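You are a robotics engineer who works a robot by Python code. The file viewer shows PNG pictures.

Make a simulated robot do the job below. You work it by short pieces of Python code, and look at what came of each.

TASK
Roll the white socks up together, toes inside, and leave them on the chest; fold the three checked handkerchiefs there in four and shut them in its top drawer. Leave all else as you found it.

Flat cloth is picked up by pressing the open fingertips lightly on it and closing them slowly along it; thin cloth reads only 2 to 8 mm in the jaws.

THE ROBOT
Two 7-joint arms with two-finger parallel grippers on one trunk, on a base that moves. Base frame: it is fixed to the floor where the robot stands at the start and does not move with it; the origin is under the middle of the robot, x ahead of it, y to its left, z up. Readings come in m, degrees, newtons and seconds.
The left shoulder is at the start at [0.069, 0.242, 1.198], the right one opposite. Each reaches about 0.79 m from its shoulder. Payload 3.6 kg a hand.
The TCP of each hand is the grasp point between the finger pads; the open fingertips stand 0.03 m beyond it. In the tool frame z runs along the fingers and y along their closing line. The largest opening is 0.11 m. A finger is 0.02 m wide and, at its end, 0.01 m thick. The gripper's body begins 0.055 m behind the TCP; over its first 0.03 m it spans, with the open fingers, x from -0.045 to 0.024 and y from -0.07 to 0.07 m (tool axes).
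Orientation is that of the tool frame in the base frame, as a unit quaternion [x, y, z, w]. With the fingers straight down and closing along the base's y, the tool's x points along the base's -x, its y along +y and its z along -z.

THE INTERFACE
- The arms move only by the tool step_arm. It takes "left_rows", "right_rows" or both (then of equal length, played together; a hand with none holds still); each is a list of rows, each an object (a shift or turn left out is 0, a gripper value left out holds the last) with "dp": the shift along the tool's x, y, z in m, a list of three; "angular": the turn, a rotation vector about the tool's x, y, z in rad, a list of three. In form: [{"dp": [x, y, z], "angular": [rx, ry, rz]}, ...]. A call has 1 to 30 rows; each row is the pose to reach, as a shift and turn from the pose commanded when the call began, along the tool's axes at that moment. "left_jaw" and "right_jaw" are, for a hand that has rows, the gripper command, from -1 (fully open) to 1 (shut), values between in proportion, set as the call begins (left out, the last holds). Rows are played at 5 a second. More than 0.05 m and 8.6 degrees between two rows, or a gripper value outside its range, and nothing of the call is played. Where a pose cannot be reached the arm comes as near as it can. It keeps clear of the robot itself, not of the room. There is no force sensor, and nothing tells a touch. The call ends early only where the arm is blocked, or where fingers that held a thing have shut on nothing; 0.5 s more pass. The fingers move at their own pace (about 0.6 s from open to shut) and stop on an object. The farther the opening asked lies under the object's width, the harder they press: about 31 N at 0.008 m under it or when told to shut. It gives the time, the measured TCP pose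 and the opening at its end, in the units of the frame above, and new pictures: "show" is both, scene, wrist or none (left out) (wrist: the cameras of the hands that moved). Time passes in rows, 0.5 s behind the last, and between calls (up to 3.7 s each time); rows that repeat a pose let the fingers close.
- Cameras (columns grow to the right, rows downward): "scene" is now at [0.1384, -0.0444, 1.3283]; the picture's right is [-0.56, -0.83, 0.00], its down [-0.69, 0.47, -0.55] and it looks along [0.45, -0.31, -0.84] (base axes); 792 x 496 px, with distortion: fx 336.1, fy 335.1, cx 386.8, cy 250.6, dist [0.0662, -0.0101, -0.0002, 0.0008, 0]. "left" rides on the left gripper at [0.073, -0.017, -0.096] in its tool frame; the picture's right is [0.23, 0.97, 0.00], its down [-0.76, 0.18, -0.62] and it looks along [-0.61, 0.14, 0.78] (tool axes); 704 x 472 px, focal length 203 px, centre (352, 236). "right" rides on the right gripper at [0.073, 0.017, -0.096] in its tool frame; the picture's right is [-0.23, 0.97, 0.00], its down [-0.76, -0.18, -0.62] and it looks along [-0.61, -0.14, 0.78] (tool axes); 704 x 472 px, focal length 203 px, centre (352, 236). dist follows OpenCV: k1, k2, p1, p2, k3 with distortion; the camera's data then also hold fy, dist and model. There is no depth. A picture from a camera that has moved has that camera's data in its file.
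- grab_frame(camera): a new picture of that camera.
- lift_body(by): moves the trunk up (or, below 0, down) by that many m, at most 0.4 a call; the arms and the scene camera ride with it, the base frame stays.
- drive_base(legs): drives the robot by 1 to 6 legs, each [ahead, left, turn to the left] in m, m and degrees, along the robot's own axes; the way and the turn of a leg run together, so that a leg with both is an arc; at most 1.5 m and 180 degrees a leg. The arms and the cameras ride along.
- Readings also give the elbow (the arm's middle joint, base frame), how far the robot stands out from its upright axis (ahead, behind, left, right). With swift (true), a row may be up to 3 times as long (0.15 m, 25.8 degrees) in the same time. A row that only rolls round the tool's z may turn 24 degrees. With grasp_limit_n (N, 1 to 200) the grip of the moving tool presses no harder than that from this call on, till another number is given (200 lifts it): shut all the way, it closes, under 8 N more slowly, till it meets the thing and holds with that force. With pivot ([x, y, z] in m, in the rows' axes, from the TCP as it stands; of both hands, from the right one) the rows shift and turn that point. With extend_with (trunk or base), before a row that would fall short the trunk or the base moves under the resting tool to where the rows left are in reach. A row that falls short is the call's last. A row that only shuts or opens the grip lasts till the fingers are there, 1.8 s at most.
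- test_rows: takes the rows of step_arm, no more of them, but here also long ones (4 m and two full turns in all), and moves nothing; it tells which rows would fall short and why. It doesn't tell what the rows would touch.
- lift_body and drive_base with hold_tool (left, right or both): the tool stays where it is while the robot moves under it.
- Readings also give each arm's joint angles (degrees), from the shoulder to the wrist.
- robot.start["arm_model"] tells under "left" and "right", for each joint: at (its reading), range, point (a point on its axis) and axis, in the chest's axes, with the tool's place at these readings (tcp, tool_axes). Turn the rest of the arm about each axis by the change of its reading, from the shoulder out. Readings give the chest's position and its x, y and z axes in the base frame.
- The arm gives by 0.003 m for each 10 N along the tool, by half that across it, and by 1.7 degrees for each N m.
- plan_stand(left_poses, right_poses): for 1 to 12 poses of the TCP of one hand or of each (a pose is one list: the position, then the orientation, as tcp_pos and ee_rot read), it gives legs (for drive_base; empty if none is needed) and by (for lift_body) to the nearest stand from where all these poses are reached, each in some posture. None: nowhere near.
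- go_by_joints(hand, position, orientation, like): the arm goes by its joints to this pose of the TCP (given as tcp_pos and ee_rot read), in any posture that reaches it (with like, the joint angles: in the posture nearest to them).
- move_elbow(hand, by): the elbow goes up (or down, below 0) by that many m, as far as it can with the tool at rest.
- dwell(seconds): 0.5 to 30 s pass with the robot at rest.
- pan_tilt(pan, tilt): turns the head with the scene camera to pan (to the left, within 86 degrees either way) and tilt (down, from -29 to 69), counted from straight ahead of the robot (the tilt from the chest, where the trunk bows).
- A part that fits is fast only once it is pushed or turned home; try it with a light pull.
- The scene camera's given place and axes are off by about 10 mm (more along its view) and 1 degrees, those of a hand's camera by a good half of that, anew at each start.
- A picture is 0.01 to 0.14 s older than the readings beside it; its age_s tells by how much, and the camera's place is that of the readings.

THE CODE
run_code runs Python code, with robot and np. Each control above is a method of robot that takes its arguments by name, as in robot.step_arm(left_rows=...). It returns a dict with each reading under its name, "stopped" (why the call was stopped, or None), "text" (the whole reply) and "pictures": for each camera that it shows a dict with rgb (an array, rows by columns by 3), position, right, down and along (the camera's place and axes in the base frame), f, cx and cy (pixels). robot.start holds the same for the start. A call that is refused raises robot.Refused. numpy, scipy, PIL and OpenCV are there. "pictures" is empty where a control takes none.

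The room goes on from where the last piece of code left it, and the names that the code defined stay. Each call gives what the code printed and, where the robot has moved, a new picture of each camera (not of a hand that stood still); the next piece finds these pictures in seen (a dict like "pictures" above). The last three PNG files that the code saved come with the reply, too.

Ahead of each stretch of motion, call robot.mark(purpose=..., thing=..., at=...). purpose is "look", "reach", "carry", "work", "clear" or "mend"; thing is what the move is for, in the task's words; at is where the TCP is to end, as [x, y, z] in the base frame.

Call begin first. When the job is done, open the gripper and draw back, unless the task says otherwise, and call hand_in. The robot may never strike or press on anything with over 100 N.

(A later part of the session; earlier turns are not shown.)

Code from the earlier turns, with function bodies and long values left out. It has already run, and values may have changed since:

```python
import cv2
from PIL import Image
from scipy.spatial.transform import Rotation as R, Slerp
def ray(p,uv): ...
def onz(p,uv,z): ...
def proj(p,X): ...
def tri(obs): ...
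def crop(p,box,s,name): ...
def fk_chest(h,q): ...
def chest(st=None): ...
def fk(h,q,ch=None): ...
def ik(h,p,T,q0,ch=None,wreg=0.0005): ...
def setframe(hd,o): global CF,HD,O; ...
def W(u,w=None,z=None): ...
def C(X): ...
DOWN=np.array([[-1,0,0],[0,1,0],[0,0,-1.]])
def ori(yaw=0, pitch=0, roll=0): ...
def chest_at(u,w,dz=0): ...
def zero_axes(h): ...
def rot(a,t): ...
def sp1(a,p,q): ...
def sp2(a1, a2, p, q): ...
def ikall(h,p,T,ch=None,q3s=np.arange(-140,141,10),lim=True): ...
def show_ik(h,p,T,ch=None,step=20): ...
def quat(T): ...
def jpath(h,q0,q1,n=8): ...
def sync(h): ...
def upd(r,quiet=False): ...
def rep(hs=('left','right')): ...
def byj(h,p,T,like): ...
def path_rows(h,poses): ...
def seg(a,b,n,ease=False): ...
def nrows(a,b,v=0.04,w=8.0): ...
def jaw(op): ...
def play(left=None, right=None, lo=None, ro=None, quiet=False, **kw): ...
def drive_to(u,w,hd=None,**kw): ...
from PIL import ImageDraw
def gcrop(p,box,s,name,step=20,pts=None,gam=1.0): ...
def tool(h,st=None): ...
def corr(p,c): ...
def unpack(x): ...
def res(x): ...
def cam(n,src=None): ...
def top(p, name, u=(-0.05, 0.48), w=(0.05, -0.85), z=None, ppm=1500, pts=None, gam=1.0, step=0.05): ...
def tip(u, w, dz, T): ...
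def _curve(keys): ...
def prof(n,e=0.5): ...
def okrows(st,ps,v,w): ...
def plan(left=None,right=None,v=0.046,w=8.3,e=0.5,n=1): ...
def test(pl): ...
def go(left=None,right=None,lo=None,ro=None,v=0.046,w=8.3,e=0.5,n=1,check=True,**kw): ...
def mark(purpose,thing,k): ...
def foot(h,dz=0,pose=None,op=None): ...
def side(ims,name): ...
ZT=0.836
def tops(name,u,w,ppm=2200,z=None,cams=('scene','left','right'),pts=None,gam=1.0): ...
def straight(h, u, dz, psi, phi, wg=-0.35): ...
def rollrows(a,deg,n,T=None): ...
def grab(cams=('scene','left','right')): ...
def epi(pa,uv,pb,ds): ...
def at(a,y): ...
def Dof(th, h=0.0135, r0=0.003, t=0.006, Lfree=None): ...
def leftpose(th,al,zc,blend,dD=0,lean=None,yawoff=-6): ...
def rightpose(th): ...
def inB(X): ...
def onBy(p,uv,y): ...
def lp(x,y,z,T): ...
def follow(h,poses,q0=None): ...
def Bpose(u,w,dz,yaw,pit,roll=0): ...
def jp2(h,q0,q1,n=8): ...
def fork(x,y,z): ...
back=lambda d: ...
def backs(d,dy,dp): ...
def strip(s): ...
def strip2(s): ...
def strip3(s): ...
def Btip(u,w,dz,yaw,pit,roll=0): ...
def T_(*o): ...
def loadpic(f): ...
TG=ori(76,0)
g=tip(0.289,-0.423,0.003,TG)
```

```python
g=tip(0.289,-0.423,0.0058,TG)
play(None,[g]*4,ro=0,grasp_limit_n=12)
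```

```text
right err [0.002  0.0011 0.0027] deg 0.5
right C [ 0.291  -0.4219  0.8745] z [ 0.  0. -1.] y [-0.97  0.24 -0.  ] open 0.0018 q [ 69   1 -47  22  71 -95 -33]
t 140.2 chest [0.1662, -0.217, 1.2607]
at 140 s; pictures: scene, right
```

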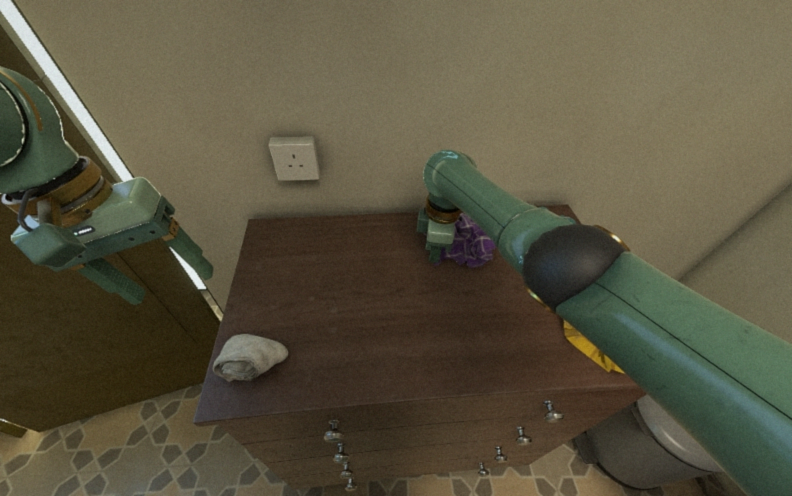

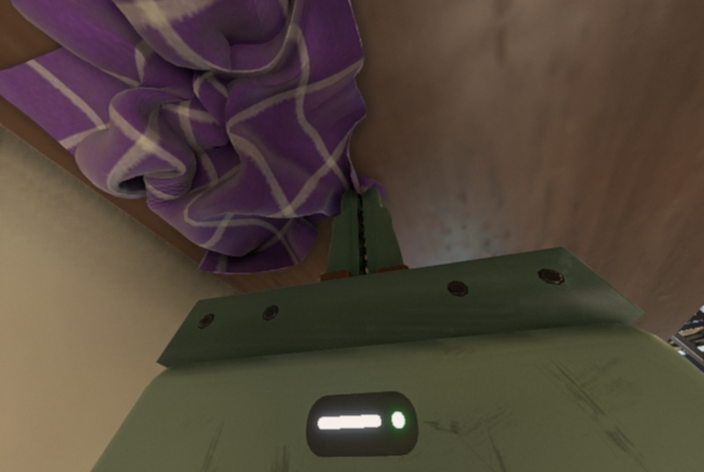

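```python
k=[tip(0.28,-0.42,0.07,ori(76,5)),tip(0.24,-0.41,0.22,ori(76,20)),tip(0.20,-0.40,0.36,ori(76,30))]
mark('work','purple handkerchief',k[-1])
go(None,k,v=0.035,grasp_limit_n=25,ro=0)
```

```text
right err [ 0.0008 -0.0013 -0.0007] deg 0.3
right C [ 0.1972 -0.4159  1.2213] z [ 0.12  0.49 -0.87] y [-0.97  0.24  0.  ] open 0.0015 q [  79   32  -38   90  136 -132   24]
t 143.3 chest [0.1668, -0.2175, 1.2605]
at 143 s; pictures: scene, right
```

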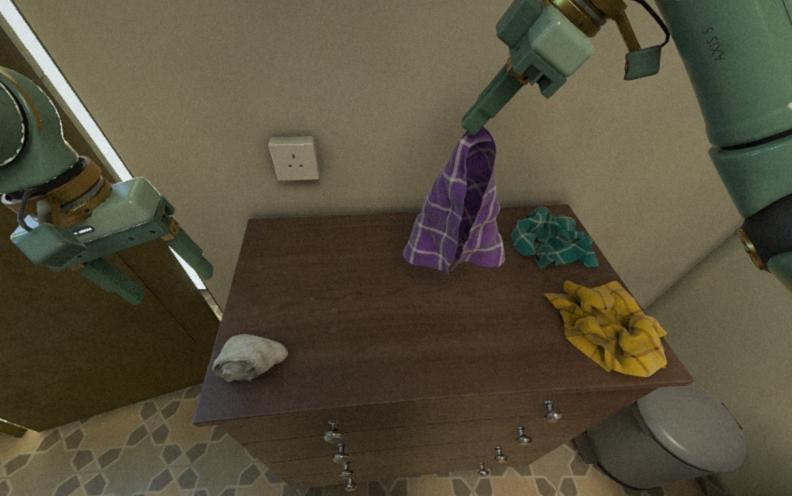

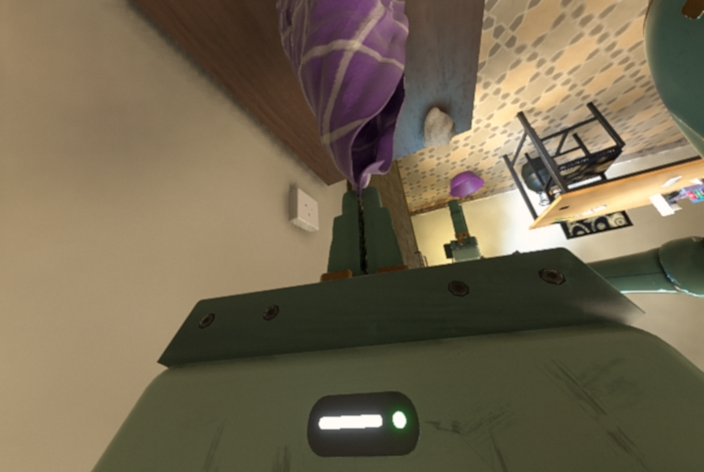

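```python
G=grab()
gcrop(G['scene'],(385,105,535,290),6,'a.png',gam=0.7,step=10); Image.fromarray(G['left']['rgb']).save('b.png')
```

```text
at 147 s; pictures: a.png, b.png
```

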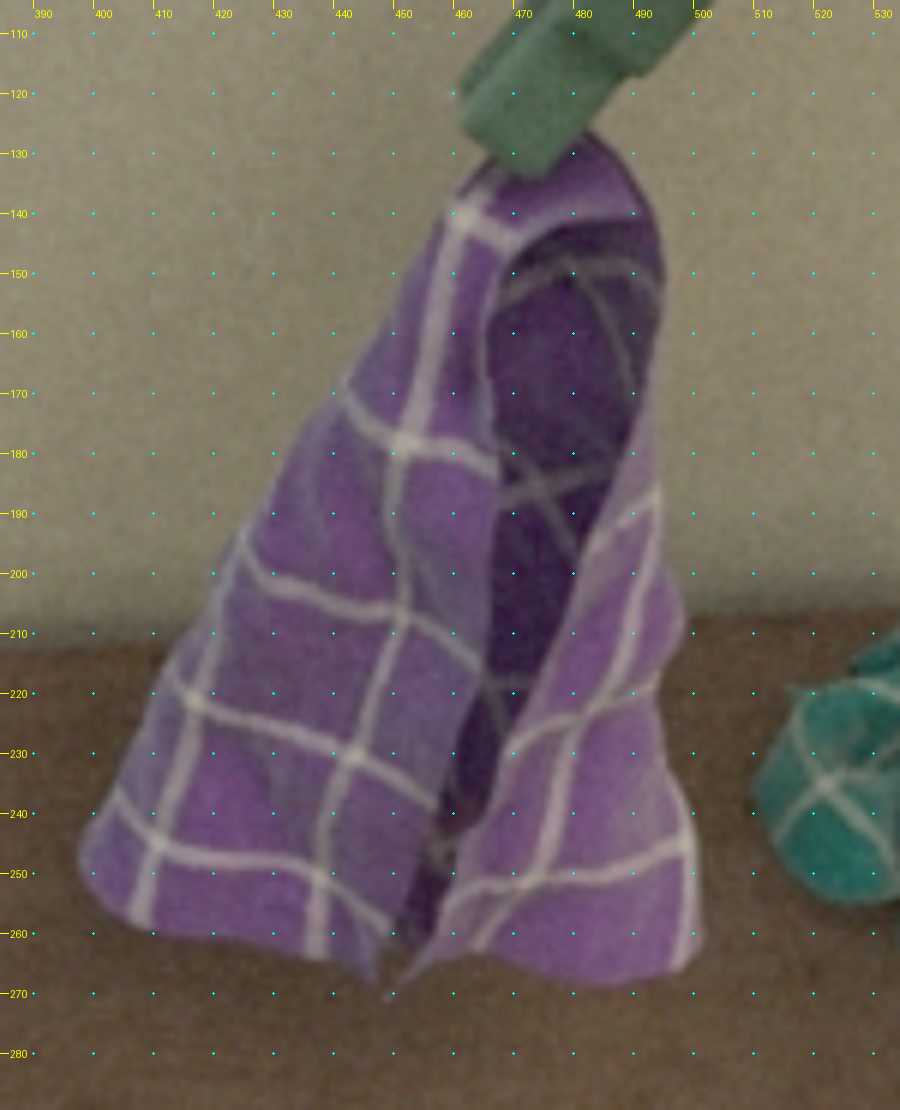

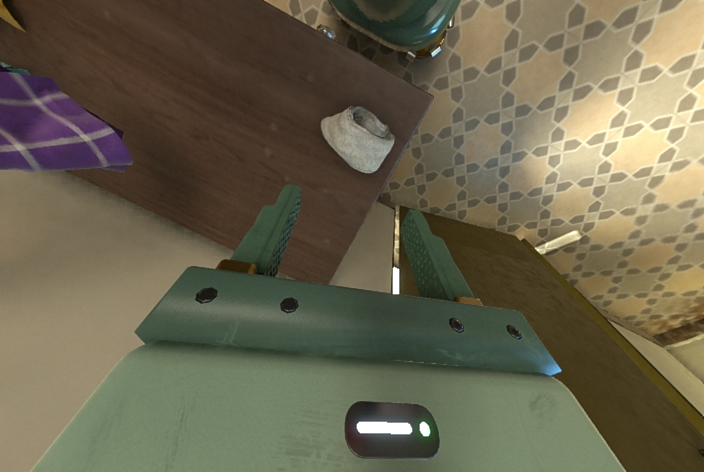

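```python
TLa=ori(-75,55)
kl=[tip(0.10,-0.20,0.19,TLa)]
kr=[tip(0.20,-0.41,0.42,ori(50,30))]
mark('reach','purple handkerchief',tip(0.15,-0.36,0.14,TLa))
pl=plan(kl,kr,v=0.04);t_=test(pl);print(len(pl['left']),t_)
show_ik('left',*tip(0.15,-0.36,0.14,ori(-80,70)),step=30)
if t_.startswith('every'): play(pl['left'],pl['right'],lo=0.04)
```

```text
15 every row is in reach
   [ 101.    9. -140.   91.  -83.  -34. -165.] elbow [0.04 0.02 1.27]
   [ 101.    9. -140.   91.   80.   34.   -3.] elbow [0.04 0.02 1.27]
   [  81.   22. -110.   91. -156.   -9. -127.] elbow [0.01 0.08 1.18]
   [  81.   22. -110.   91.   20.    9.   49.] elbow [0.01 0.08 1.18]
   [ 60.  24. -80.  91. 107. -24. -40.] elbow [-0.03  0.09  1.09]
   [ 60.  24. -80.  91. -86.  24. 128.] elbow [-0.03  0.09  1.09]
   [ 39.  15. -50.  91.  93. -51. -33.] elbow [-0.09  0.05  1.02]
   [  39.   15.  -50.   91. -114.   51.  120.] elbow [-0.09  0.05  1.02]
   [ 24.  -7. -20.  91.  83. -84. -34.] elbow [-0.15 -0.06  0.98]
   [  24.   -7.  -20.   91. -145.   84.   98.] elbow [-0.15 -0.06  0.98]
left err [-0.0001 -0.0005  0.0013] deg 0.4
right err [ 0.0013 -0.0011 -0.0006] deg 0.5
left C [ 0.0935 -0.1768  1.0445] z [ 0.22 -0.79 -0.57] y [0.97 0.26 0.01] open 0.0405 q [ 55  52 -63 122  93 -51  -4]
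right C [ 0.1916 -0.4226  1.2814] z [ 0.31  0.39 -0.87] y [-0.77  0.64  0.01] open 0.0015 q [  90   36  -45   96  132 -128   52]
t 150.7 chest [0.1667, -0.2177, 1.2598]
at 151 s; pictures: scene, right, left
```

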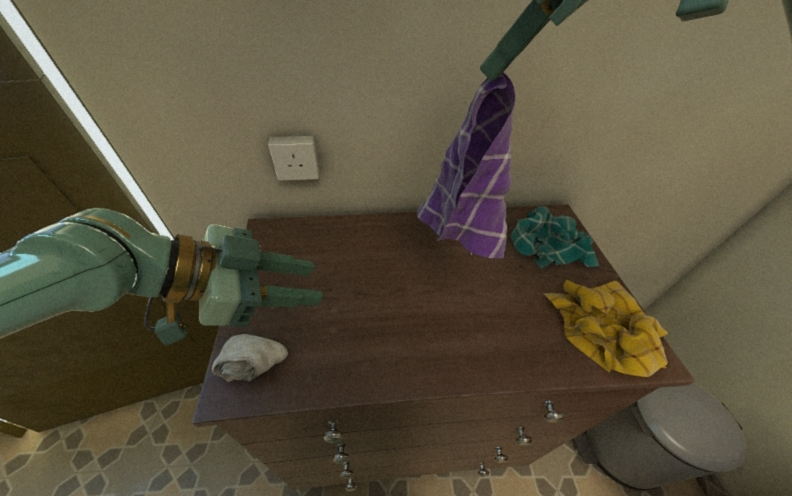

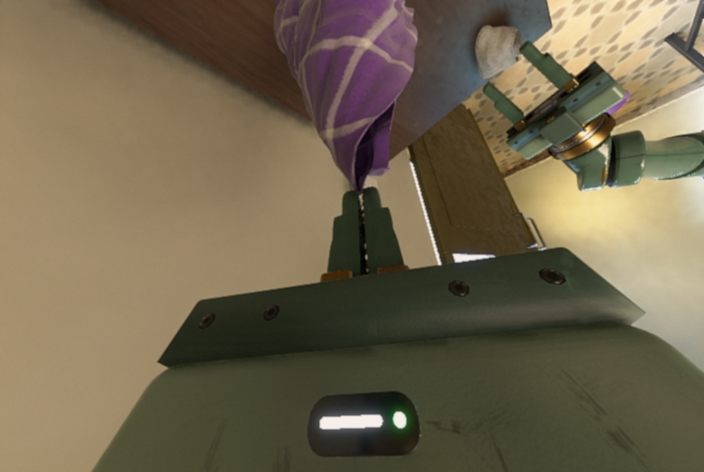

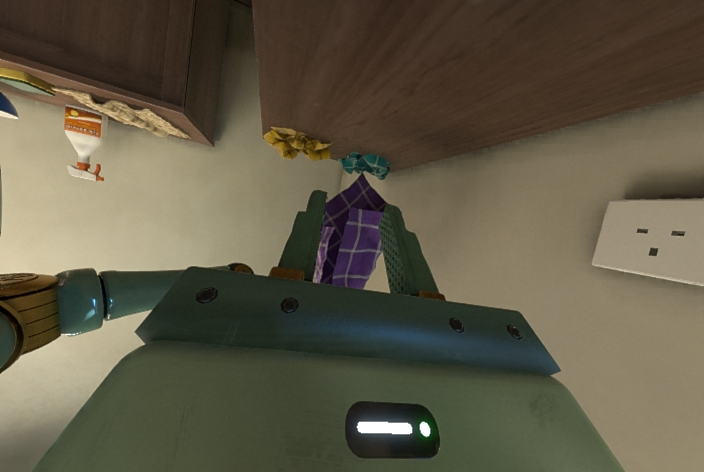

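```python
G=grab()
gcrop(G['scene'],(400,130,535,280),7,'a.png',gam=0.7,step=10); gcrop(G['left'],(295,160,415,295),8,'b.png',gam=0.7,step=10)
```

```text
at 151 s; pictures: a.png, b.png
```

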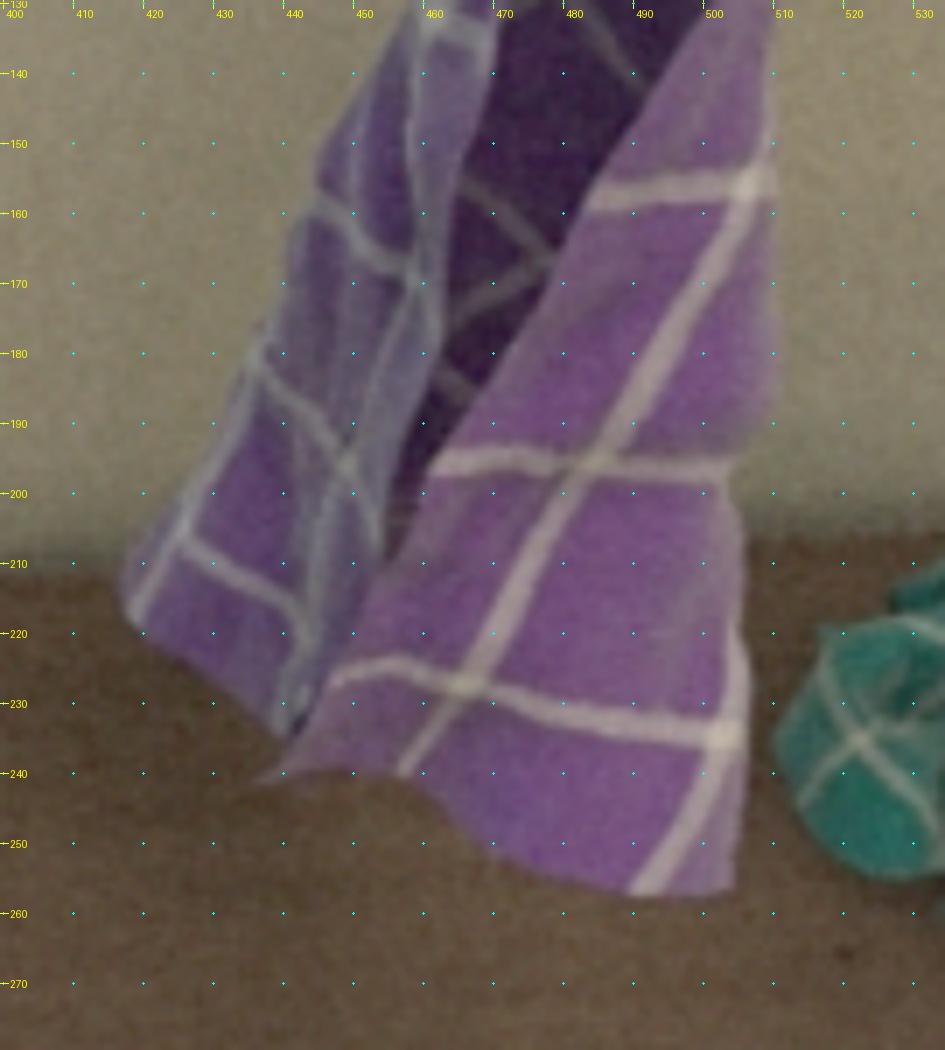

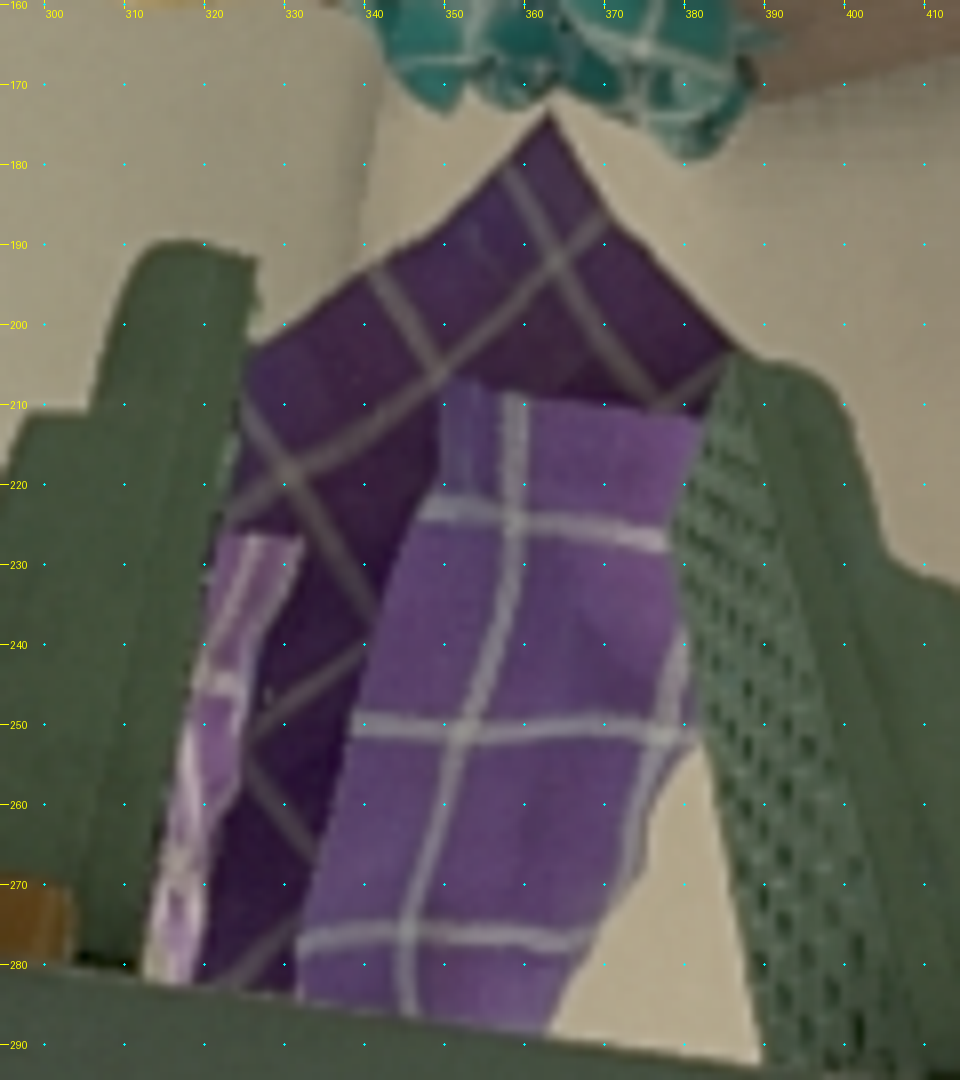

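```python
Gs,Gr,Gl=cam('scene',G),cam('right',G),cam('left',G)
c0=T_((Gl,(332.5,227)),(Gs,(436.5,241.5)))
c1=T_((Gl,(324.5,245)),(Gs,(447,227)))
c2=T_((Gl,(326,226.5)),(Gs,(457,240)))
c3=T_((Gl,(321,245)),(Gs,(466,227.5)))
c4=T_((Gl,(320,267)),(Gs,(461,196)))
print('other flap');T_((Gl,(358.5,208.5)),(Gs,(440,234)));T_((Gl,(359,224.5)),(Gs,(443.5,217.5)));T_((Gl,(339,250)),(Gs,(454.5,205)));T_((Gl,(352.5,251)),(Gs,(449,195.5)))
print(C(tool('right')[0]+0.03*tool('right')[1][:,2]))
```

```text
C [ 0.1417 -0.3731  1.0467] [[1.0, 1.1], [0.5, 1.5]]
C [ 0.1373 -0.3827  1.0785] [[1.2, 1.4], [0.7, 2.1]]
C [ 0.1396 -0.4022  1.0489] [[1.2, 1.3], [0.6, 2.0]]
C [ 0.1359 -0.4072  1.0806] [[0.2, 0.2], [0.1, 0.3]]
C [ 0.1432 -0.3967  1.1216] [[2.6, 3.2], [2.1, 5.1]]
other flap
C [ 0.1905 -0.394   1.0086] [[1.6, 1.8], [0.8, 2.5]]
C [ 0.199  -0.3976  1.0363] [[1.6, 1.9], [1.0, 2.7]]
C [ 0.1705 -0.3997  1.0867] [[1.5, 1.8], [1.1, 2.7]]
C [ 0.195  -0.3974  1.0847] [[1.3, 1.5], [1.0, 2.2]]
[ 0.201  -0.411   1.2554]
at 151 s; pictures: none, as the robot has not moved
```

```python
TLg=ori(-90,76)
g=tip(0.139,-0.402,1.054-ZT,TLg)
pre=(g[0]-0.055*TLg[:,2],TLg)
mark('reach','purple handkerchief',g)
go([pre],lo=0.034,v=0.035,e=0.7)
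```

```text
left err [-0.001  -0.0007  0.0009] deg 0.5
left C [ 0.138  -0.3203  1.0755] z [-0.   -0.97 -0.24] y [ 1.   -0.01  0.01] open 0.0344 q [ 54  22 -58  94 118 -51 -39]
t 152.9 chest [0.1669, -0.2175, 1.2598]
at 153 s; pictures: scene, left
```

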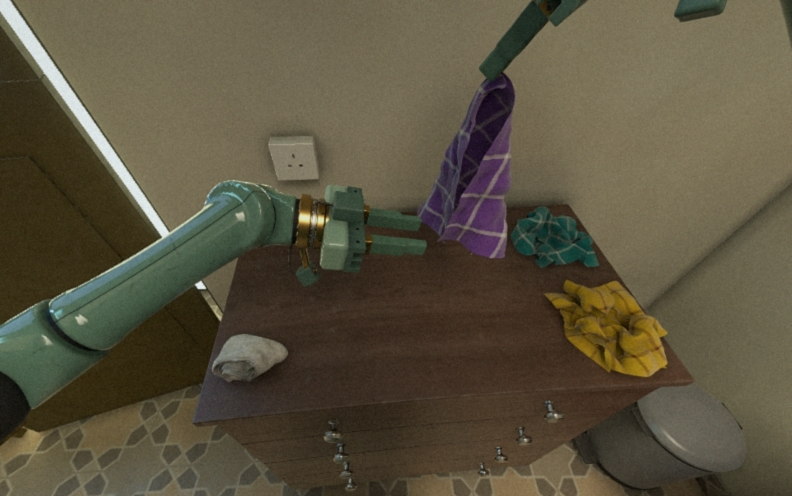

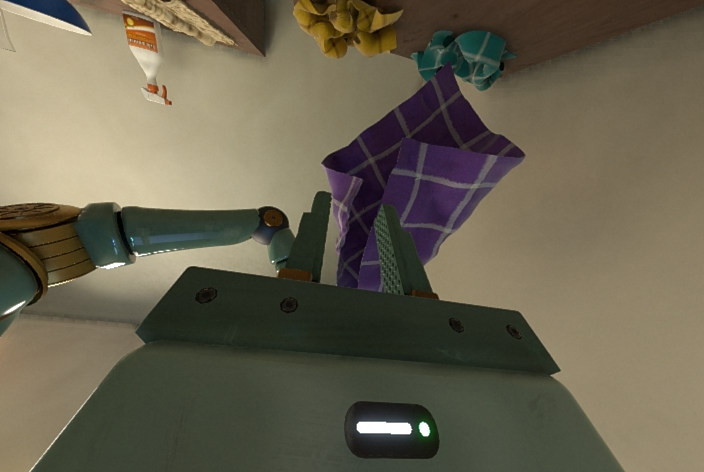

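```python
Hl=cam('left');Hs=cam('scene')
gcrop(seen['left'],(300,130,440,290),7,'a.png',gam=0.7,step=10,pts=proj(Hl,[W(c) for c in(c0,c1,c2,c3)]+[g[0]+TLg@[x,y,0.03] for x in(-0.01,0.01) for y in(-0.017,0.017)]))
```

```text
at 153 s; pictures: a.png
```

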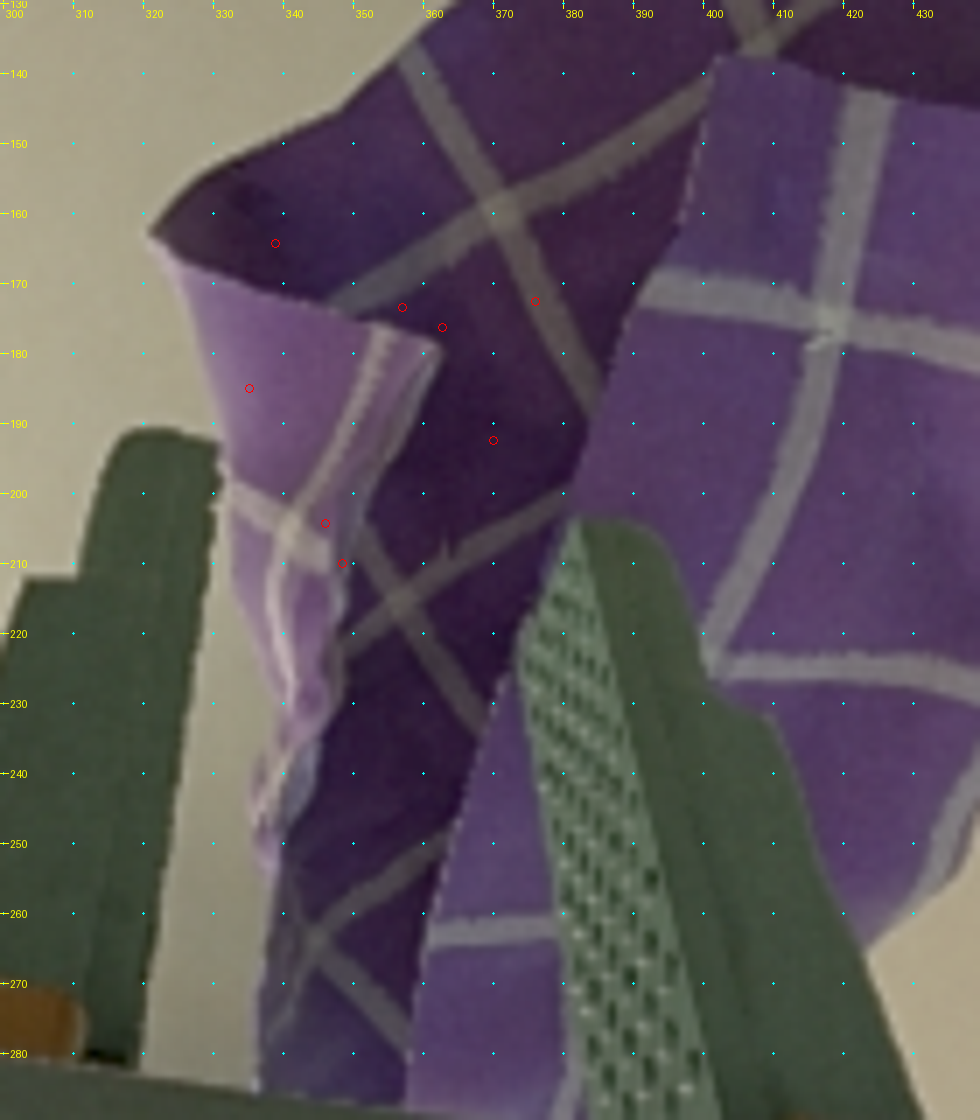

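```python
g=tip(0.138,-0.403,1.055-ZT,TLg)
go([g],v=0.022,e=0.8,quiet=True)
play([g]*2,None,lo=0,grasp_limit_n=25)
```

```text
left err [-0.0009 -0.0009  0.001 ] deg 0.4
left C [ 0.1371 -0.3747  1.0633] z [-0.   -0.97 -0.25] y [ 1. -0.  0.] open 0.0017 q [ 54  14 -60  88 112 -48 -39]
t 155.7 chest [0.1669, -0.2177, 1.2598]
at 156 s; pictures: scene, left
```

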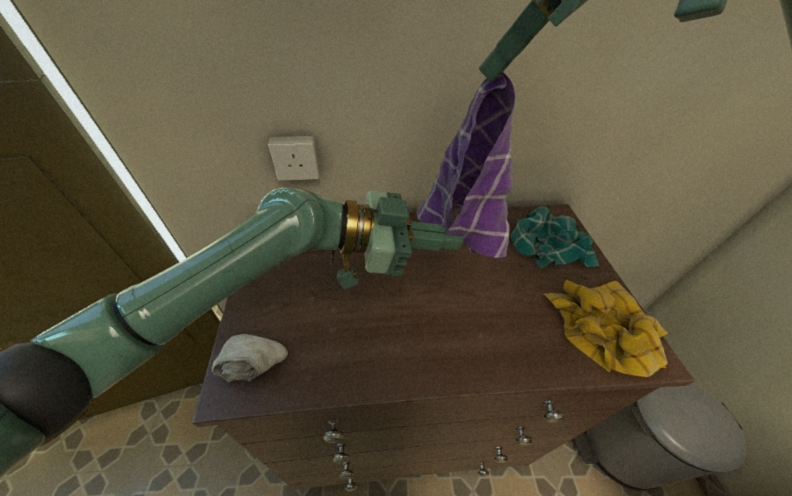

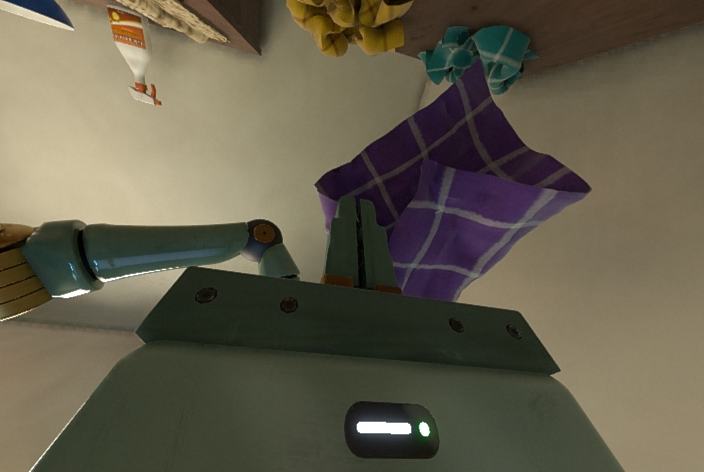

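```python
def ori2(yaw,lu=0,lw=0):
    # upright hand at this yaw, fingers leaned toward +u by lu and toward +w by lw (degrees)
    return CF@R.from_euler('y',-lu,degrees=True).as_matrix()@R.from_euler('x',lw,degrees=True).as_matrix()@R.from_euler('z',yaw,degrees=True).as_matrix()@DOWN
def best(h,pose,q3=(-100,-80,-60,-40)):
    return [q.round().astype(int).tolist() for q in ikall(h,*pose,None,q3,lim=False) if q[5]<0]
for u_,dz,lu in((0.12,0.31,0),(0.25,0.15,0),(0.28,0.02,20),(0.05,0.02,0),(0.05,0.02,25)):
    print(u_,dz,lu,'R',best('right',tip(u_,-0.46,dz,ori2(-75,lu,20)),(-80,-50)),'L',best('left',tip(u_,-0.22,dz,ori2(-90,lu,-20)),(-80,-50)))
```

```text
0.12 0.31 0 R [[101, 56, -80, 107, 143, -106, 161], [79, 50, -50, 107, 146, -129, 178]] L [[101, 29, -80, 101, 134, -99, 14], [78, 19, -50, 101, 135, -136, 36]]
0.25 0.15 0 R [[83, 37, -80, 69, 125, -94, 132], [67, 31, -50, 69, 114, -114, 141]] L [[83, 15, -80, 62, 117, -91, -19], [69, 8, -50, 62, 101, -113, -12]]
0.28 0.02 20 R [[66, 38, -80, 70, 95, -56, 115], [51, 32, -50, 70, 83, -73, 114]] L [[67, 15, -80, 63, 80, -60, -30], [52, 9, -50, 63, 65, -77, -36]]
0.05 0.02 0 R [[56, 60, -80, 113, 94, -70, 145], [32, 54, -50, 113, 94, -88, 146]] L [[56, 31, -80, 108, 84, -83, 7], [32, 21, -50, 108, 82, -111, 3]]
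0.05 0.02 25 R [[44, 67, -80, 127, 47, -52, 158], [19, 62, -50, 127, 54, -61, 147]] L [[44, 33, -80, 121, 46, -83, 15], [17, 22, -50, 121, 44, -95, -8]]
at 156 s; pictures: none, as the robot has not moved
```

```python
TLh=ori2(-90,0,-30);TRh=ori2(-68,0,20)
kl=[tip(0.125,-0.285,0.26,ori2(-90,0,-55)),tip(0.11,-0.215,0.31,TLh)]
kr=[tip(0.16,-0.42,0.385,ori2(-10,8,22)),tip(0.11,-0.415,0.31,TRh)]
pl=plan(kl,kr,v=0.03,w=7.5);t_=test(pl)
def tipc(p_): return p_[0]+0.03*p_[1][:,2]
print(len(pl['left']),t_,[round(np.linalg.norm(tipc(a)-tipc(b)),3) for a,b in zip(pl['left'],pl['right'])])
if t_.startswith('every'):
    mark('work','purple handkerchief',kr[-1]); play(pl['left'],pl['right'])
```

```text
21 every row is in reach [np.float64(0.208), np.float64(0.204), np.float64(0.201), np.float64(0.198), np.float64(0.195), np.float64(0.192), np.float64(0.19), np.float64(0.189), np.float64(0.188), np.float64(0.188), np.float64(0.189), np.float64(0.189), np.float64(0.19), np.float64(0.191), np.float64(0.191), np.float64(0.193), np.float64(0.194), np.float64(0.195), np.float64(0.197), np.float64(0.199), np.float64(0.2)]
left err [-0.0009 -0.001   0.0008] deg 0.4
right err [ 0.0005 -0.0012 -0.0005] deg 0.5
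left C [ 0.1091 -0.201   1.1728] z [ 0.   -0.5  -0.87] y [1. 0. 0.] open 0.0017 q [ 95  36 -75 108 130 -90   9]
right C [ 0.1105 -0.4264  1.1737] z [-0.    0.35 -0.94] y [0.93 0.35 0.13] open 0.0015 q [ 100   51  -79  110  140 -103  160]
t 160.4 chest [0.1665, -0.2177, 1.2609]
at 160 s; pictures: scene, right, left
```

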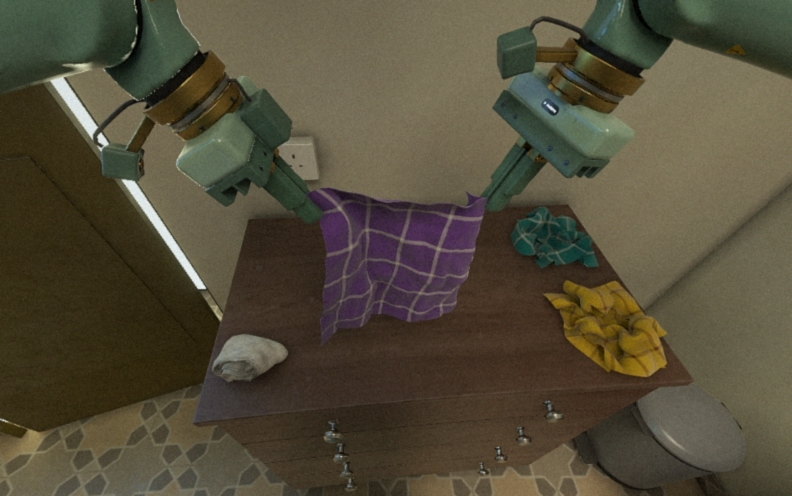

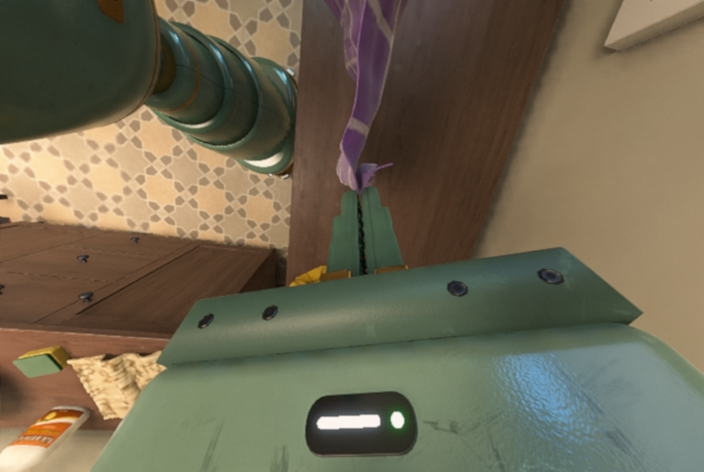

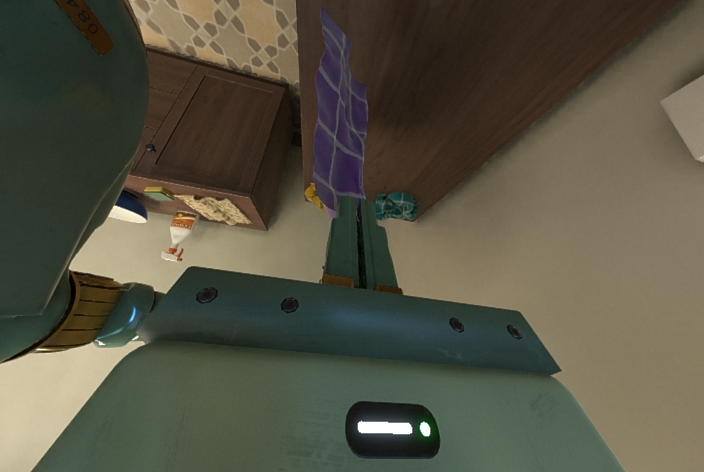

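```python
def front(p,name,u,w,z,ppm=2500,gam=0.7,step=0.05,pts=None):
    zs=np.arange(z[1],z[0],-1/ppm);ws=np.arange(w[0],w[1],-1/ppm); Z,Wv=np.meshgrid(zs,ws,indexing='ij')
    uv=proj(p,W(np.stack([np.full(Z.size,u),Wv.ravel(),Z.ravel()+ZT],1))).astype(np.float32)
    a=cv2.remap(p['rgb'],uv[:,0].reshape(Z.shape),uv[:,1].reshape(Z.shape),cv2.INTER_CUBIC); a=(255*(a/255.)**gam).astype(np.uint8)
    im=Image.fromarray(a); d=ImageDraw.Draw(im)
    for zz in np.arange(np.ceil(z[0]/step)*step,z[1],step):
        Y=(z[1]-zz)*ppm; d.text((2,Y-5),'%.2f'%zz,fill='yellow')
        for ww in np.arange(np.floor(w[0]/step)*step,w[1],-step):
            X_=(w[0]-ww)*ppm; d.ellipse([X_-1.5,Y-1.5,X_+1.5,Y+1.5],fill='cyan')
    for ww in np.arange(np.floor(w[0]/step)*step,w[1],-step): d.text(((w[0]-ww)*ppm-12,2),'%.2f'%ww,fill='yellow')
    if name: im.save(name)
    return im
G=grab()
front(cam('scene',G),'a.png',0.11,(-0.14,-0.5),(0.0,0.38))
gcrop(G['scene'],(290,170,510,360),5,'b.png',gam=0.7)
gcrop(G['right'],(300,100,430,220),7,'c.png',gam=0.7)
```

```text
at 161 s; pictures: a.png, b.png, c.png
```

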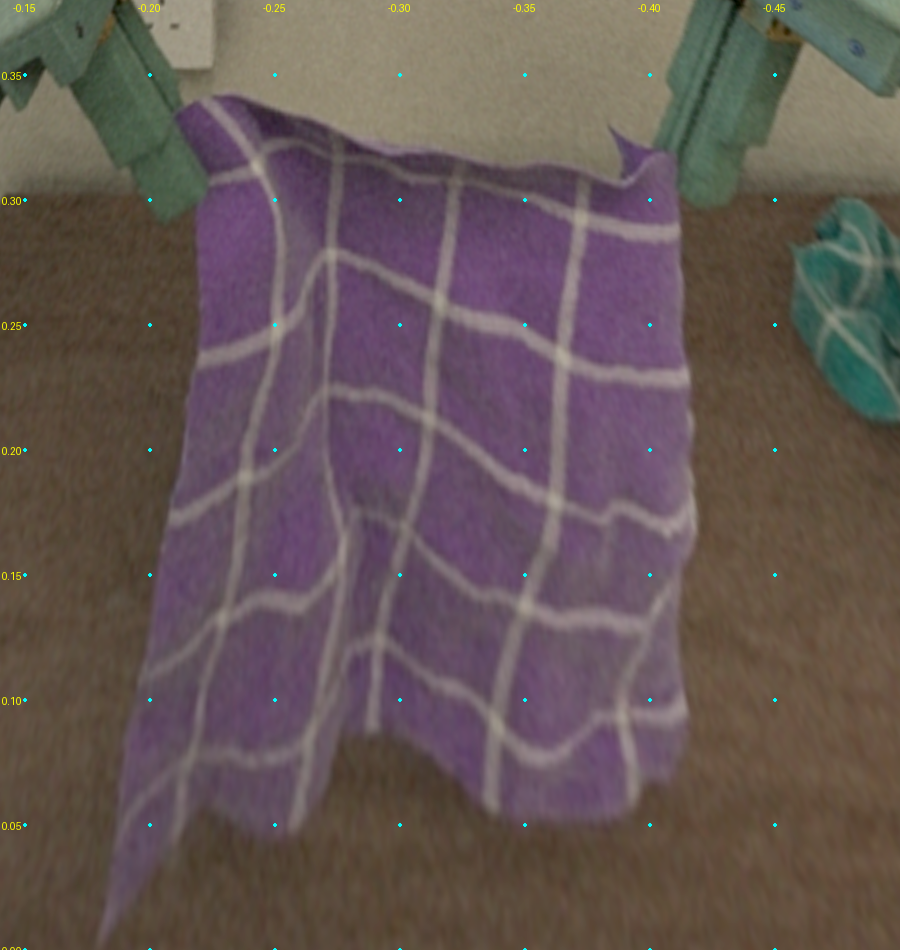

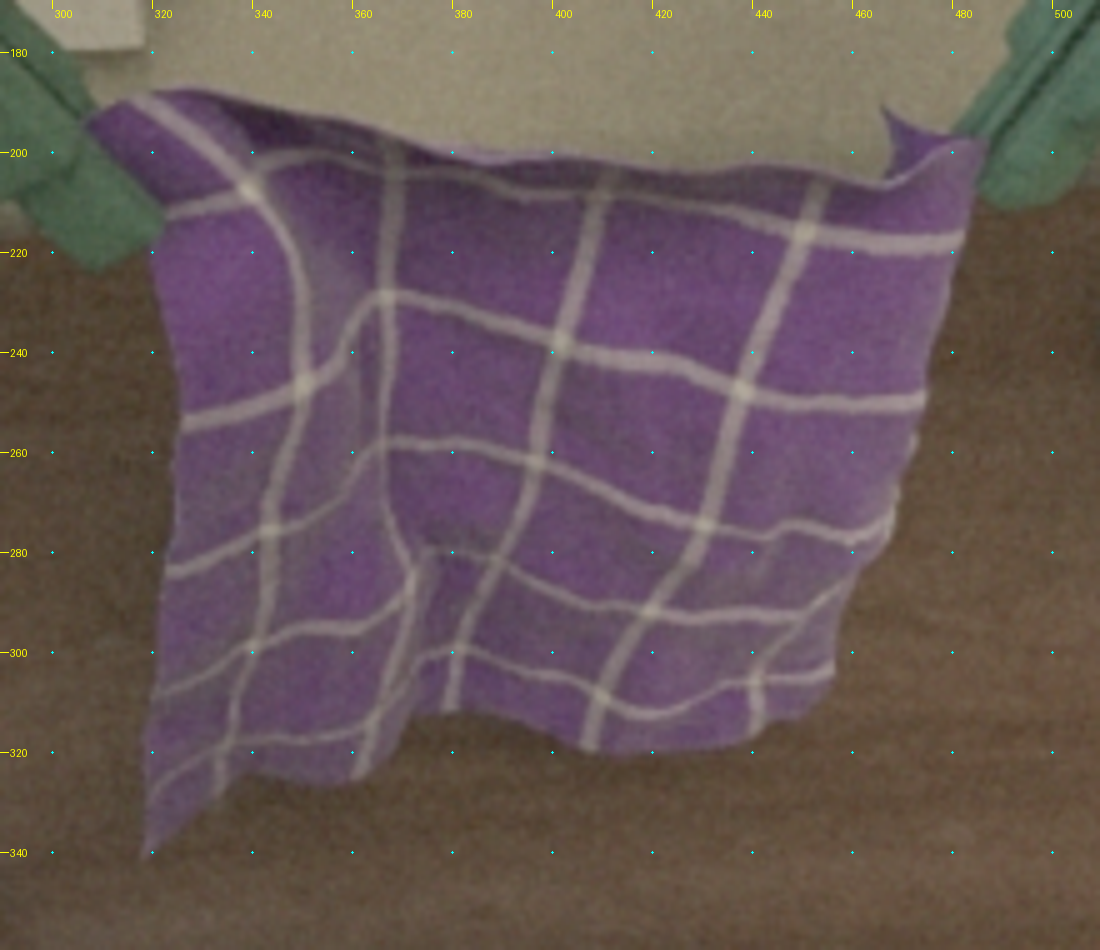

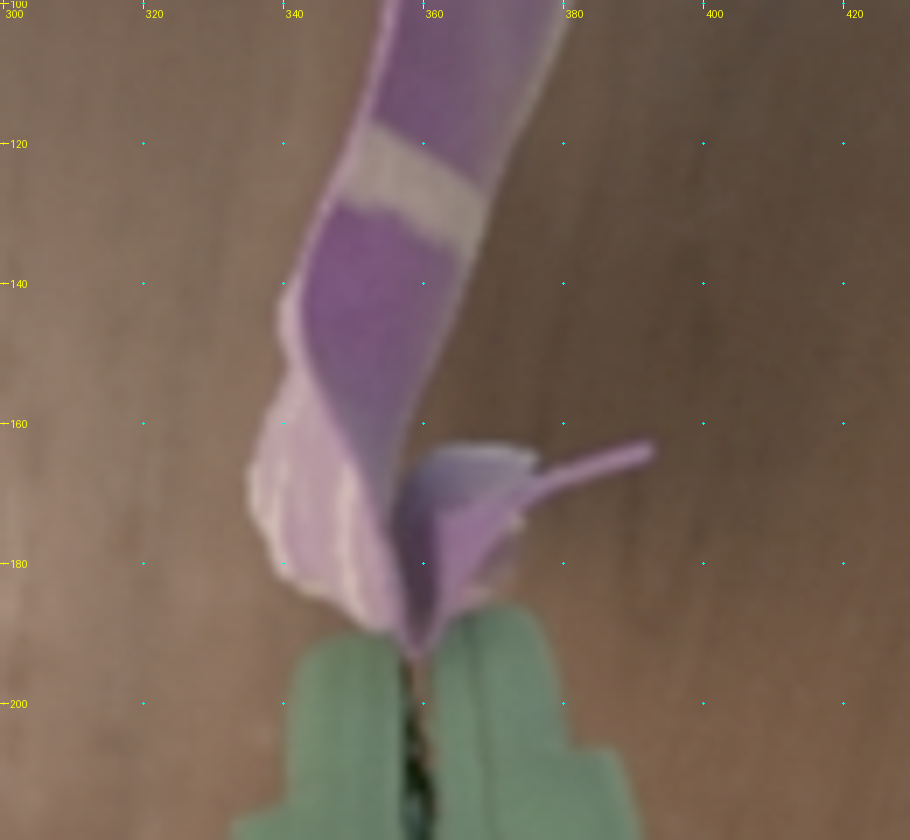

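```python
WL,WR=-0.197,-0.412
def pair(u,dz,phi,lu,offL=0.02,WL=None,WR=None,lwL=-8,lwR=20,yR=-68,yL=-90):
    # phi: direction from the hands along the cloth, 0 = straight down, >0 toward the robot
    WL=WL if WL is not None else globals()['WL'];WR=WR if WR is not None else globals()['WR']
    s,c=np.sin(np.radians(phi)),np.cos(np.radians(phi))
    return tip(u-offL*s,WL,dz-offL*c,ori2(yL,lu,lwL)),tip(u,WR,dz,ori2(yR,lu,lwR))
K=[pair(0.03,0.295,0,0),pair(-0.015,0.235,0,0),pair(0.04,0.185,20,0),pair(0.14,0.115,55,4),pair(0.235,0.06,72,8),pair(0.272,0.04,78,12)]
pl=plan([a for a,b in K],[b for a,b in K],v=0.028,e=0.4);t_=test(pl);print(len(pl['left']),t_)
if t_.startswith('every'):
    mark('work','purple handkerchief',K[-1][1]); play(pl['left'],pl['right'])
```

```text
25 every row is in reach
left err [-0.0002 -0.001   0.0011] deg 0.3
right err [ 0.      0.0006 -0.0005] deg 0.5
left C [ 0.246  -0.1939  0.902 ] z [ 0.21 -0.14 -0.97] y [ 0.98 -0.    0.21] open 0.0017 q [ 75  15 -90  67  90 -76 -15]
right C [ 0.2662 -0.4216  0.9031] z [ 0.19  0.34 -0.92] y [0.88 0.36 0.31] open 0.0015 q [ 70  31 -79  66 101 -69 116]
t 166.4 chest [0.1666, -0.2177, 1.2609]
at 166 s; pictures: scene, right, left
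```

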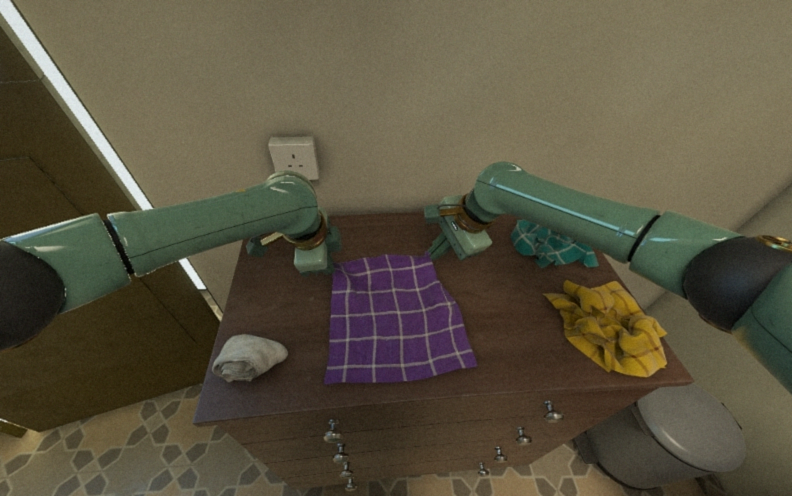

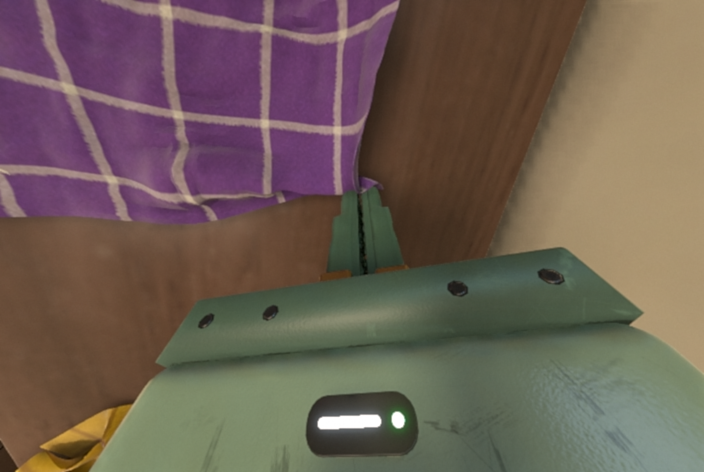

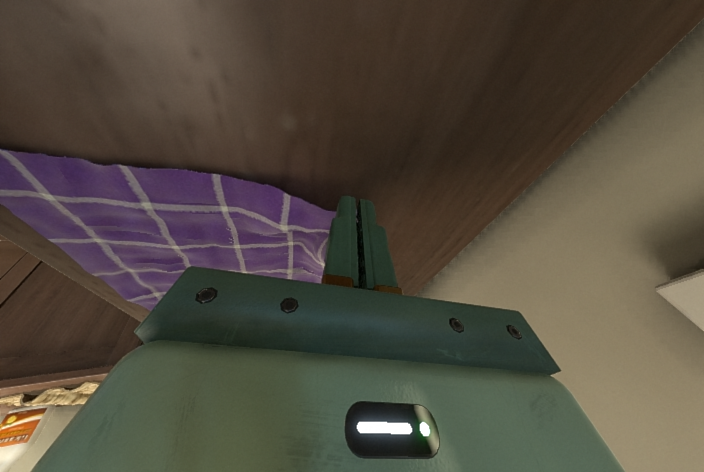

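```python
top(cam('scene'),'a.png',(-0.02,0.36),(-0.13,-0.53),z=0.838,ppm=2600,gam=0.7)
top(cam('right'),'b.png',(0.05,0.36),(-0.25,-0.53),z=0.838,ppm=2600,gam=0.7)
```

```text
at 166 s; pictures: a.png, b.png
```

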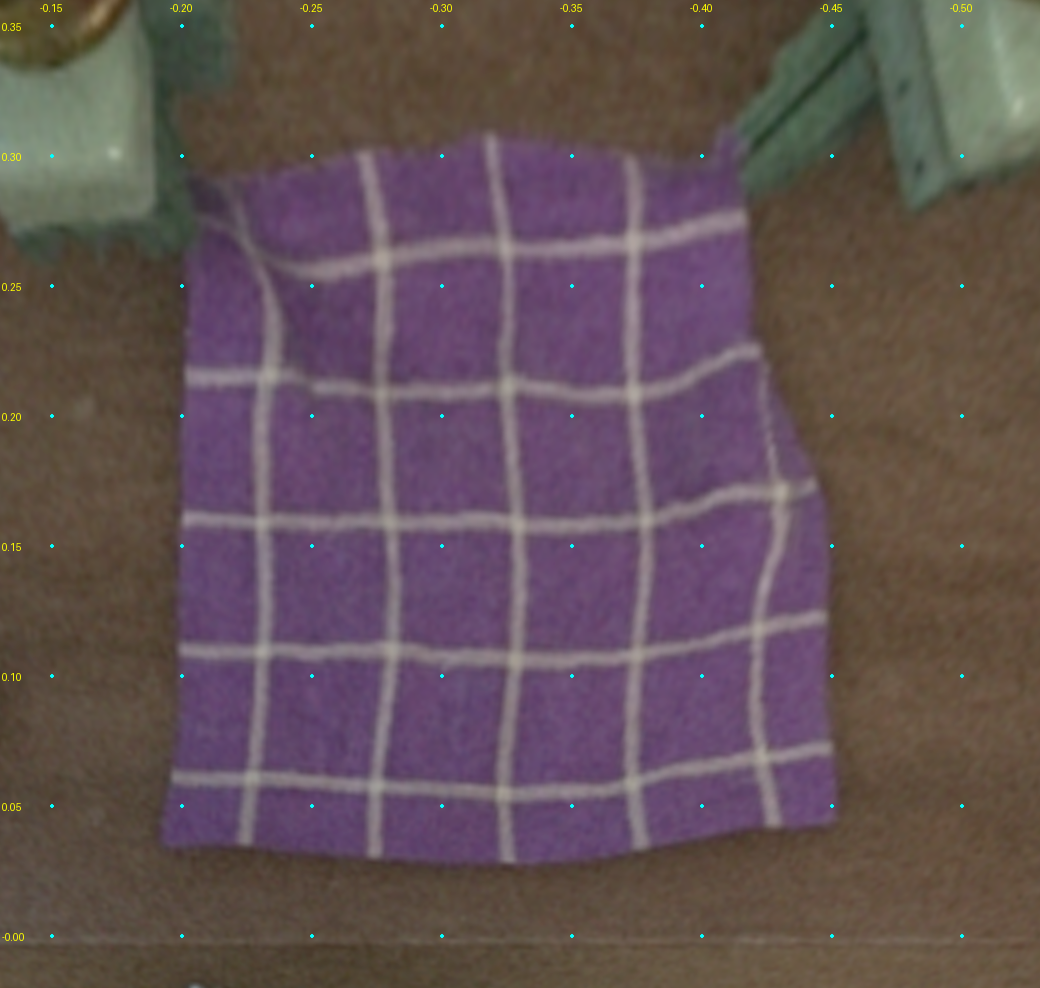

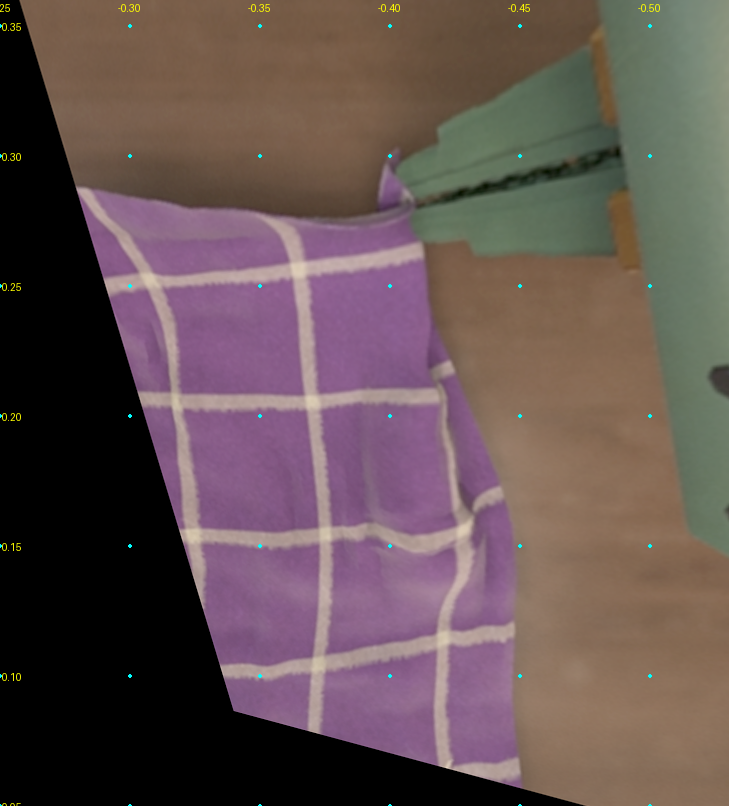

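```python
def two(uL,wL,uR,wR,dzL,dzR,lu,lwL=-8,lwR=20,yR=-68,yL=-90):
    return tip(uL,wL,dzL,ori2(yL,lu,lwL)),tip(uR,wR,dzR,ori2(yR,lu,lwR))
K=[two(0.225,-0.198,0.24,-0.414,0.068,0.082,14),two(0.165,-0.199,0.165,-0.416,0.085,0.103,20),two(0.105,-0.199,0.092,-0.418,0.058,0.07,28),two(0.066,-0.199,0.048,-0.419,0.024,0.026,34)]
pl=plan([a for a,b in K],[b for a,b in K],v=0.022,e=0.5);t_=test(pl);print(len(pl['left']),t_)
if t_.startswith('every'):
    mark('work','purple handkerchief',K[-1][1]); play(pl['left'],pl['right'])
```

```text
17 every row is in reach
left err [-0.0001 -0.0008  0.0004] deg 0.4
right err [ 0.0006 -0.0003 -0.0001] deg 0.4
left C [ 0.0493 -0.1956  0.885 ] z [ 0.55 -0.14 -0.82] y [ 0.83 -0.01  0.56] open 0.0017 q [  65   28 -106  121   45  -96   43]
right C [ 0.0329 -0.4296  0.8853] z [ 0.52  0.35 -0.78] y [0.7  0.35 0.62] open 0.0015 q [ 37  61 -78 130  29 -59 163]
t 170.5 chest [0.1666, -0.2178, 1.261]
at 170 s; pictures: scene, right, left
```

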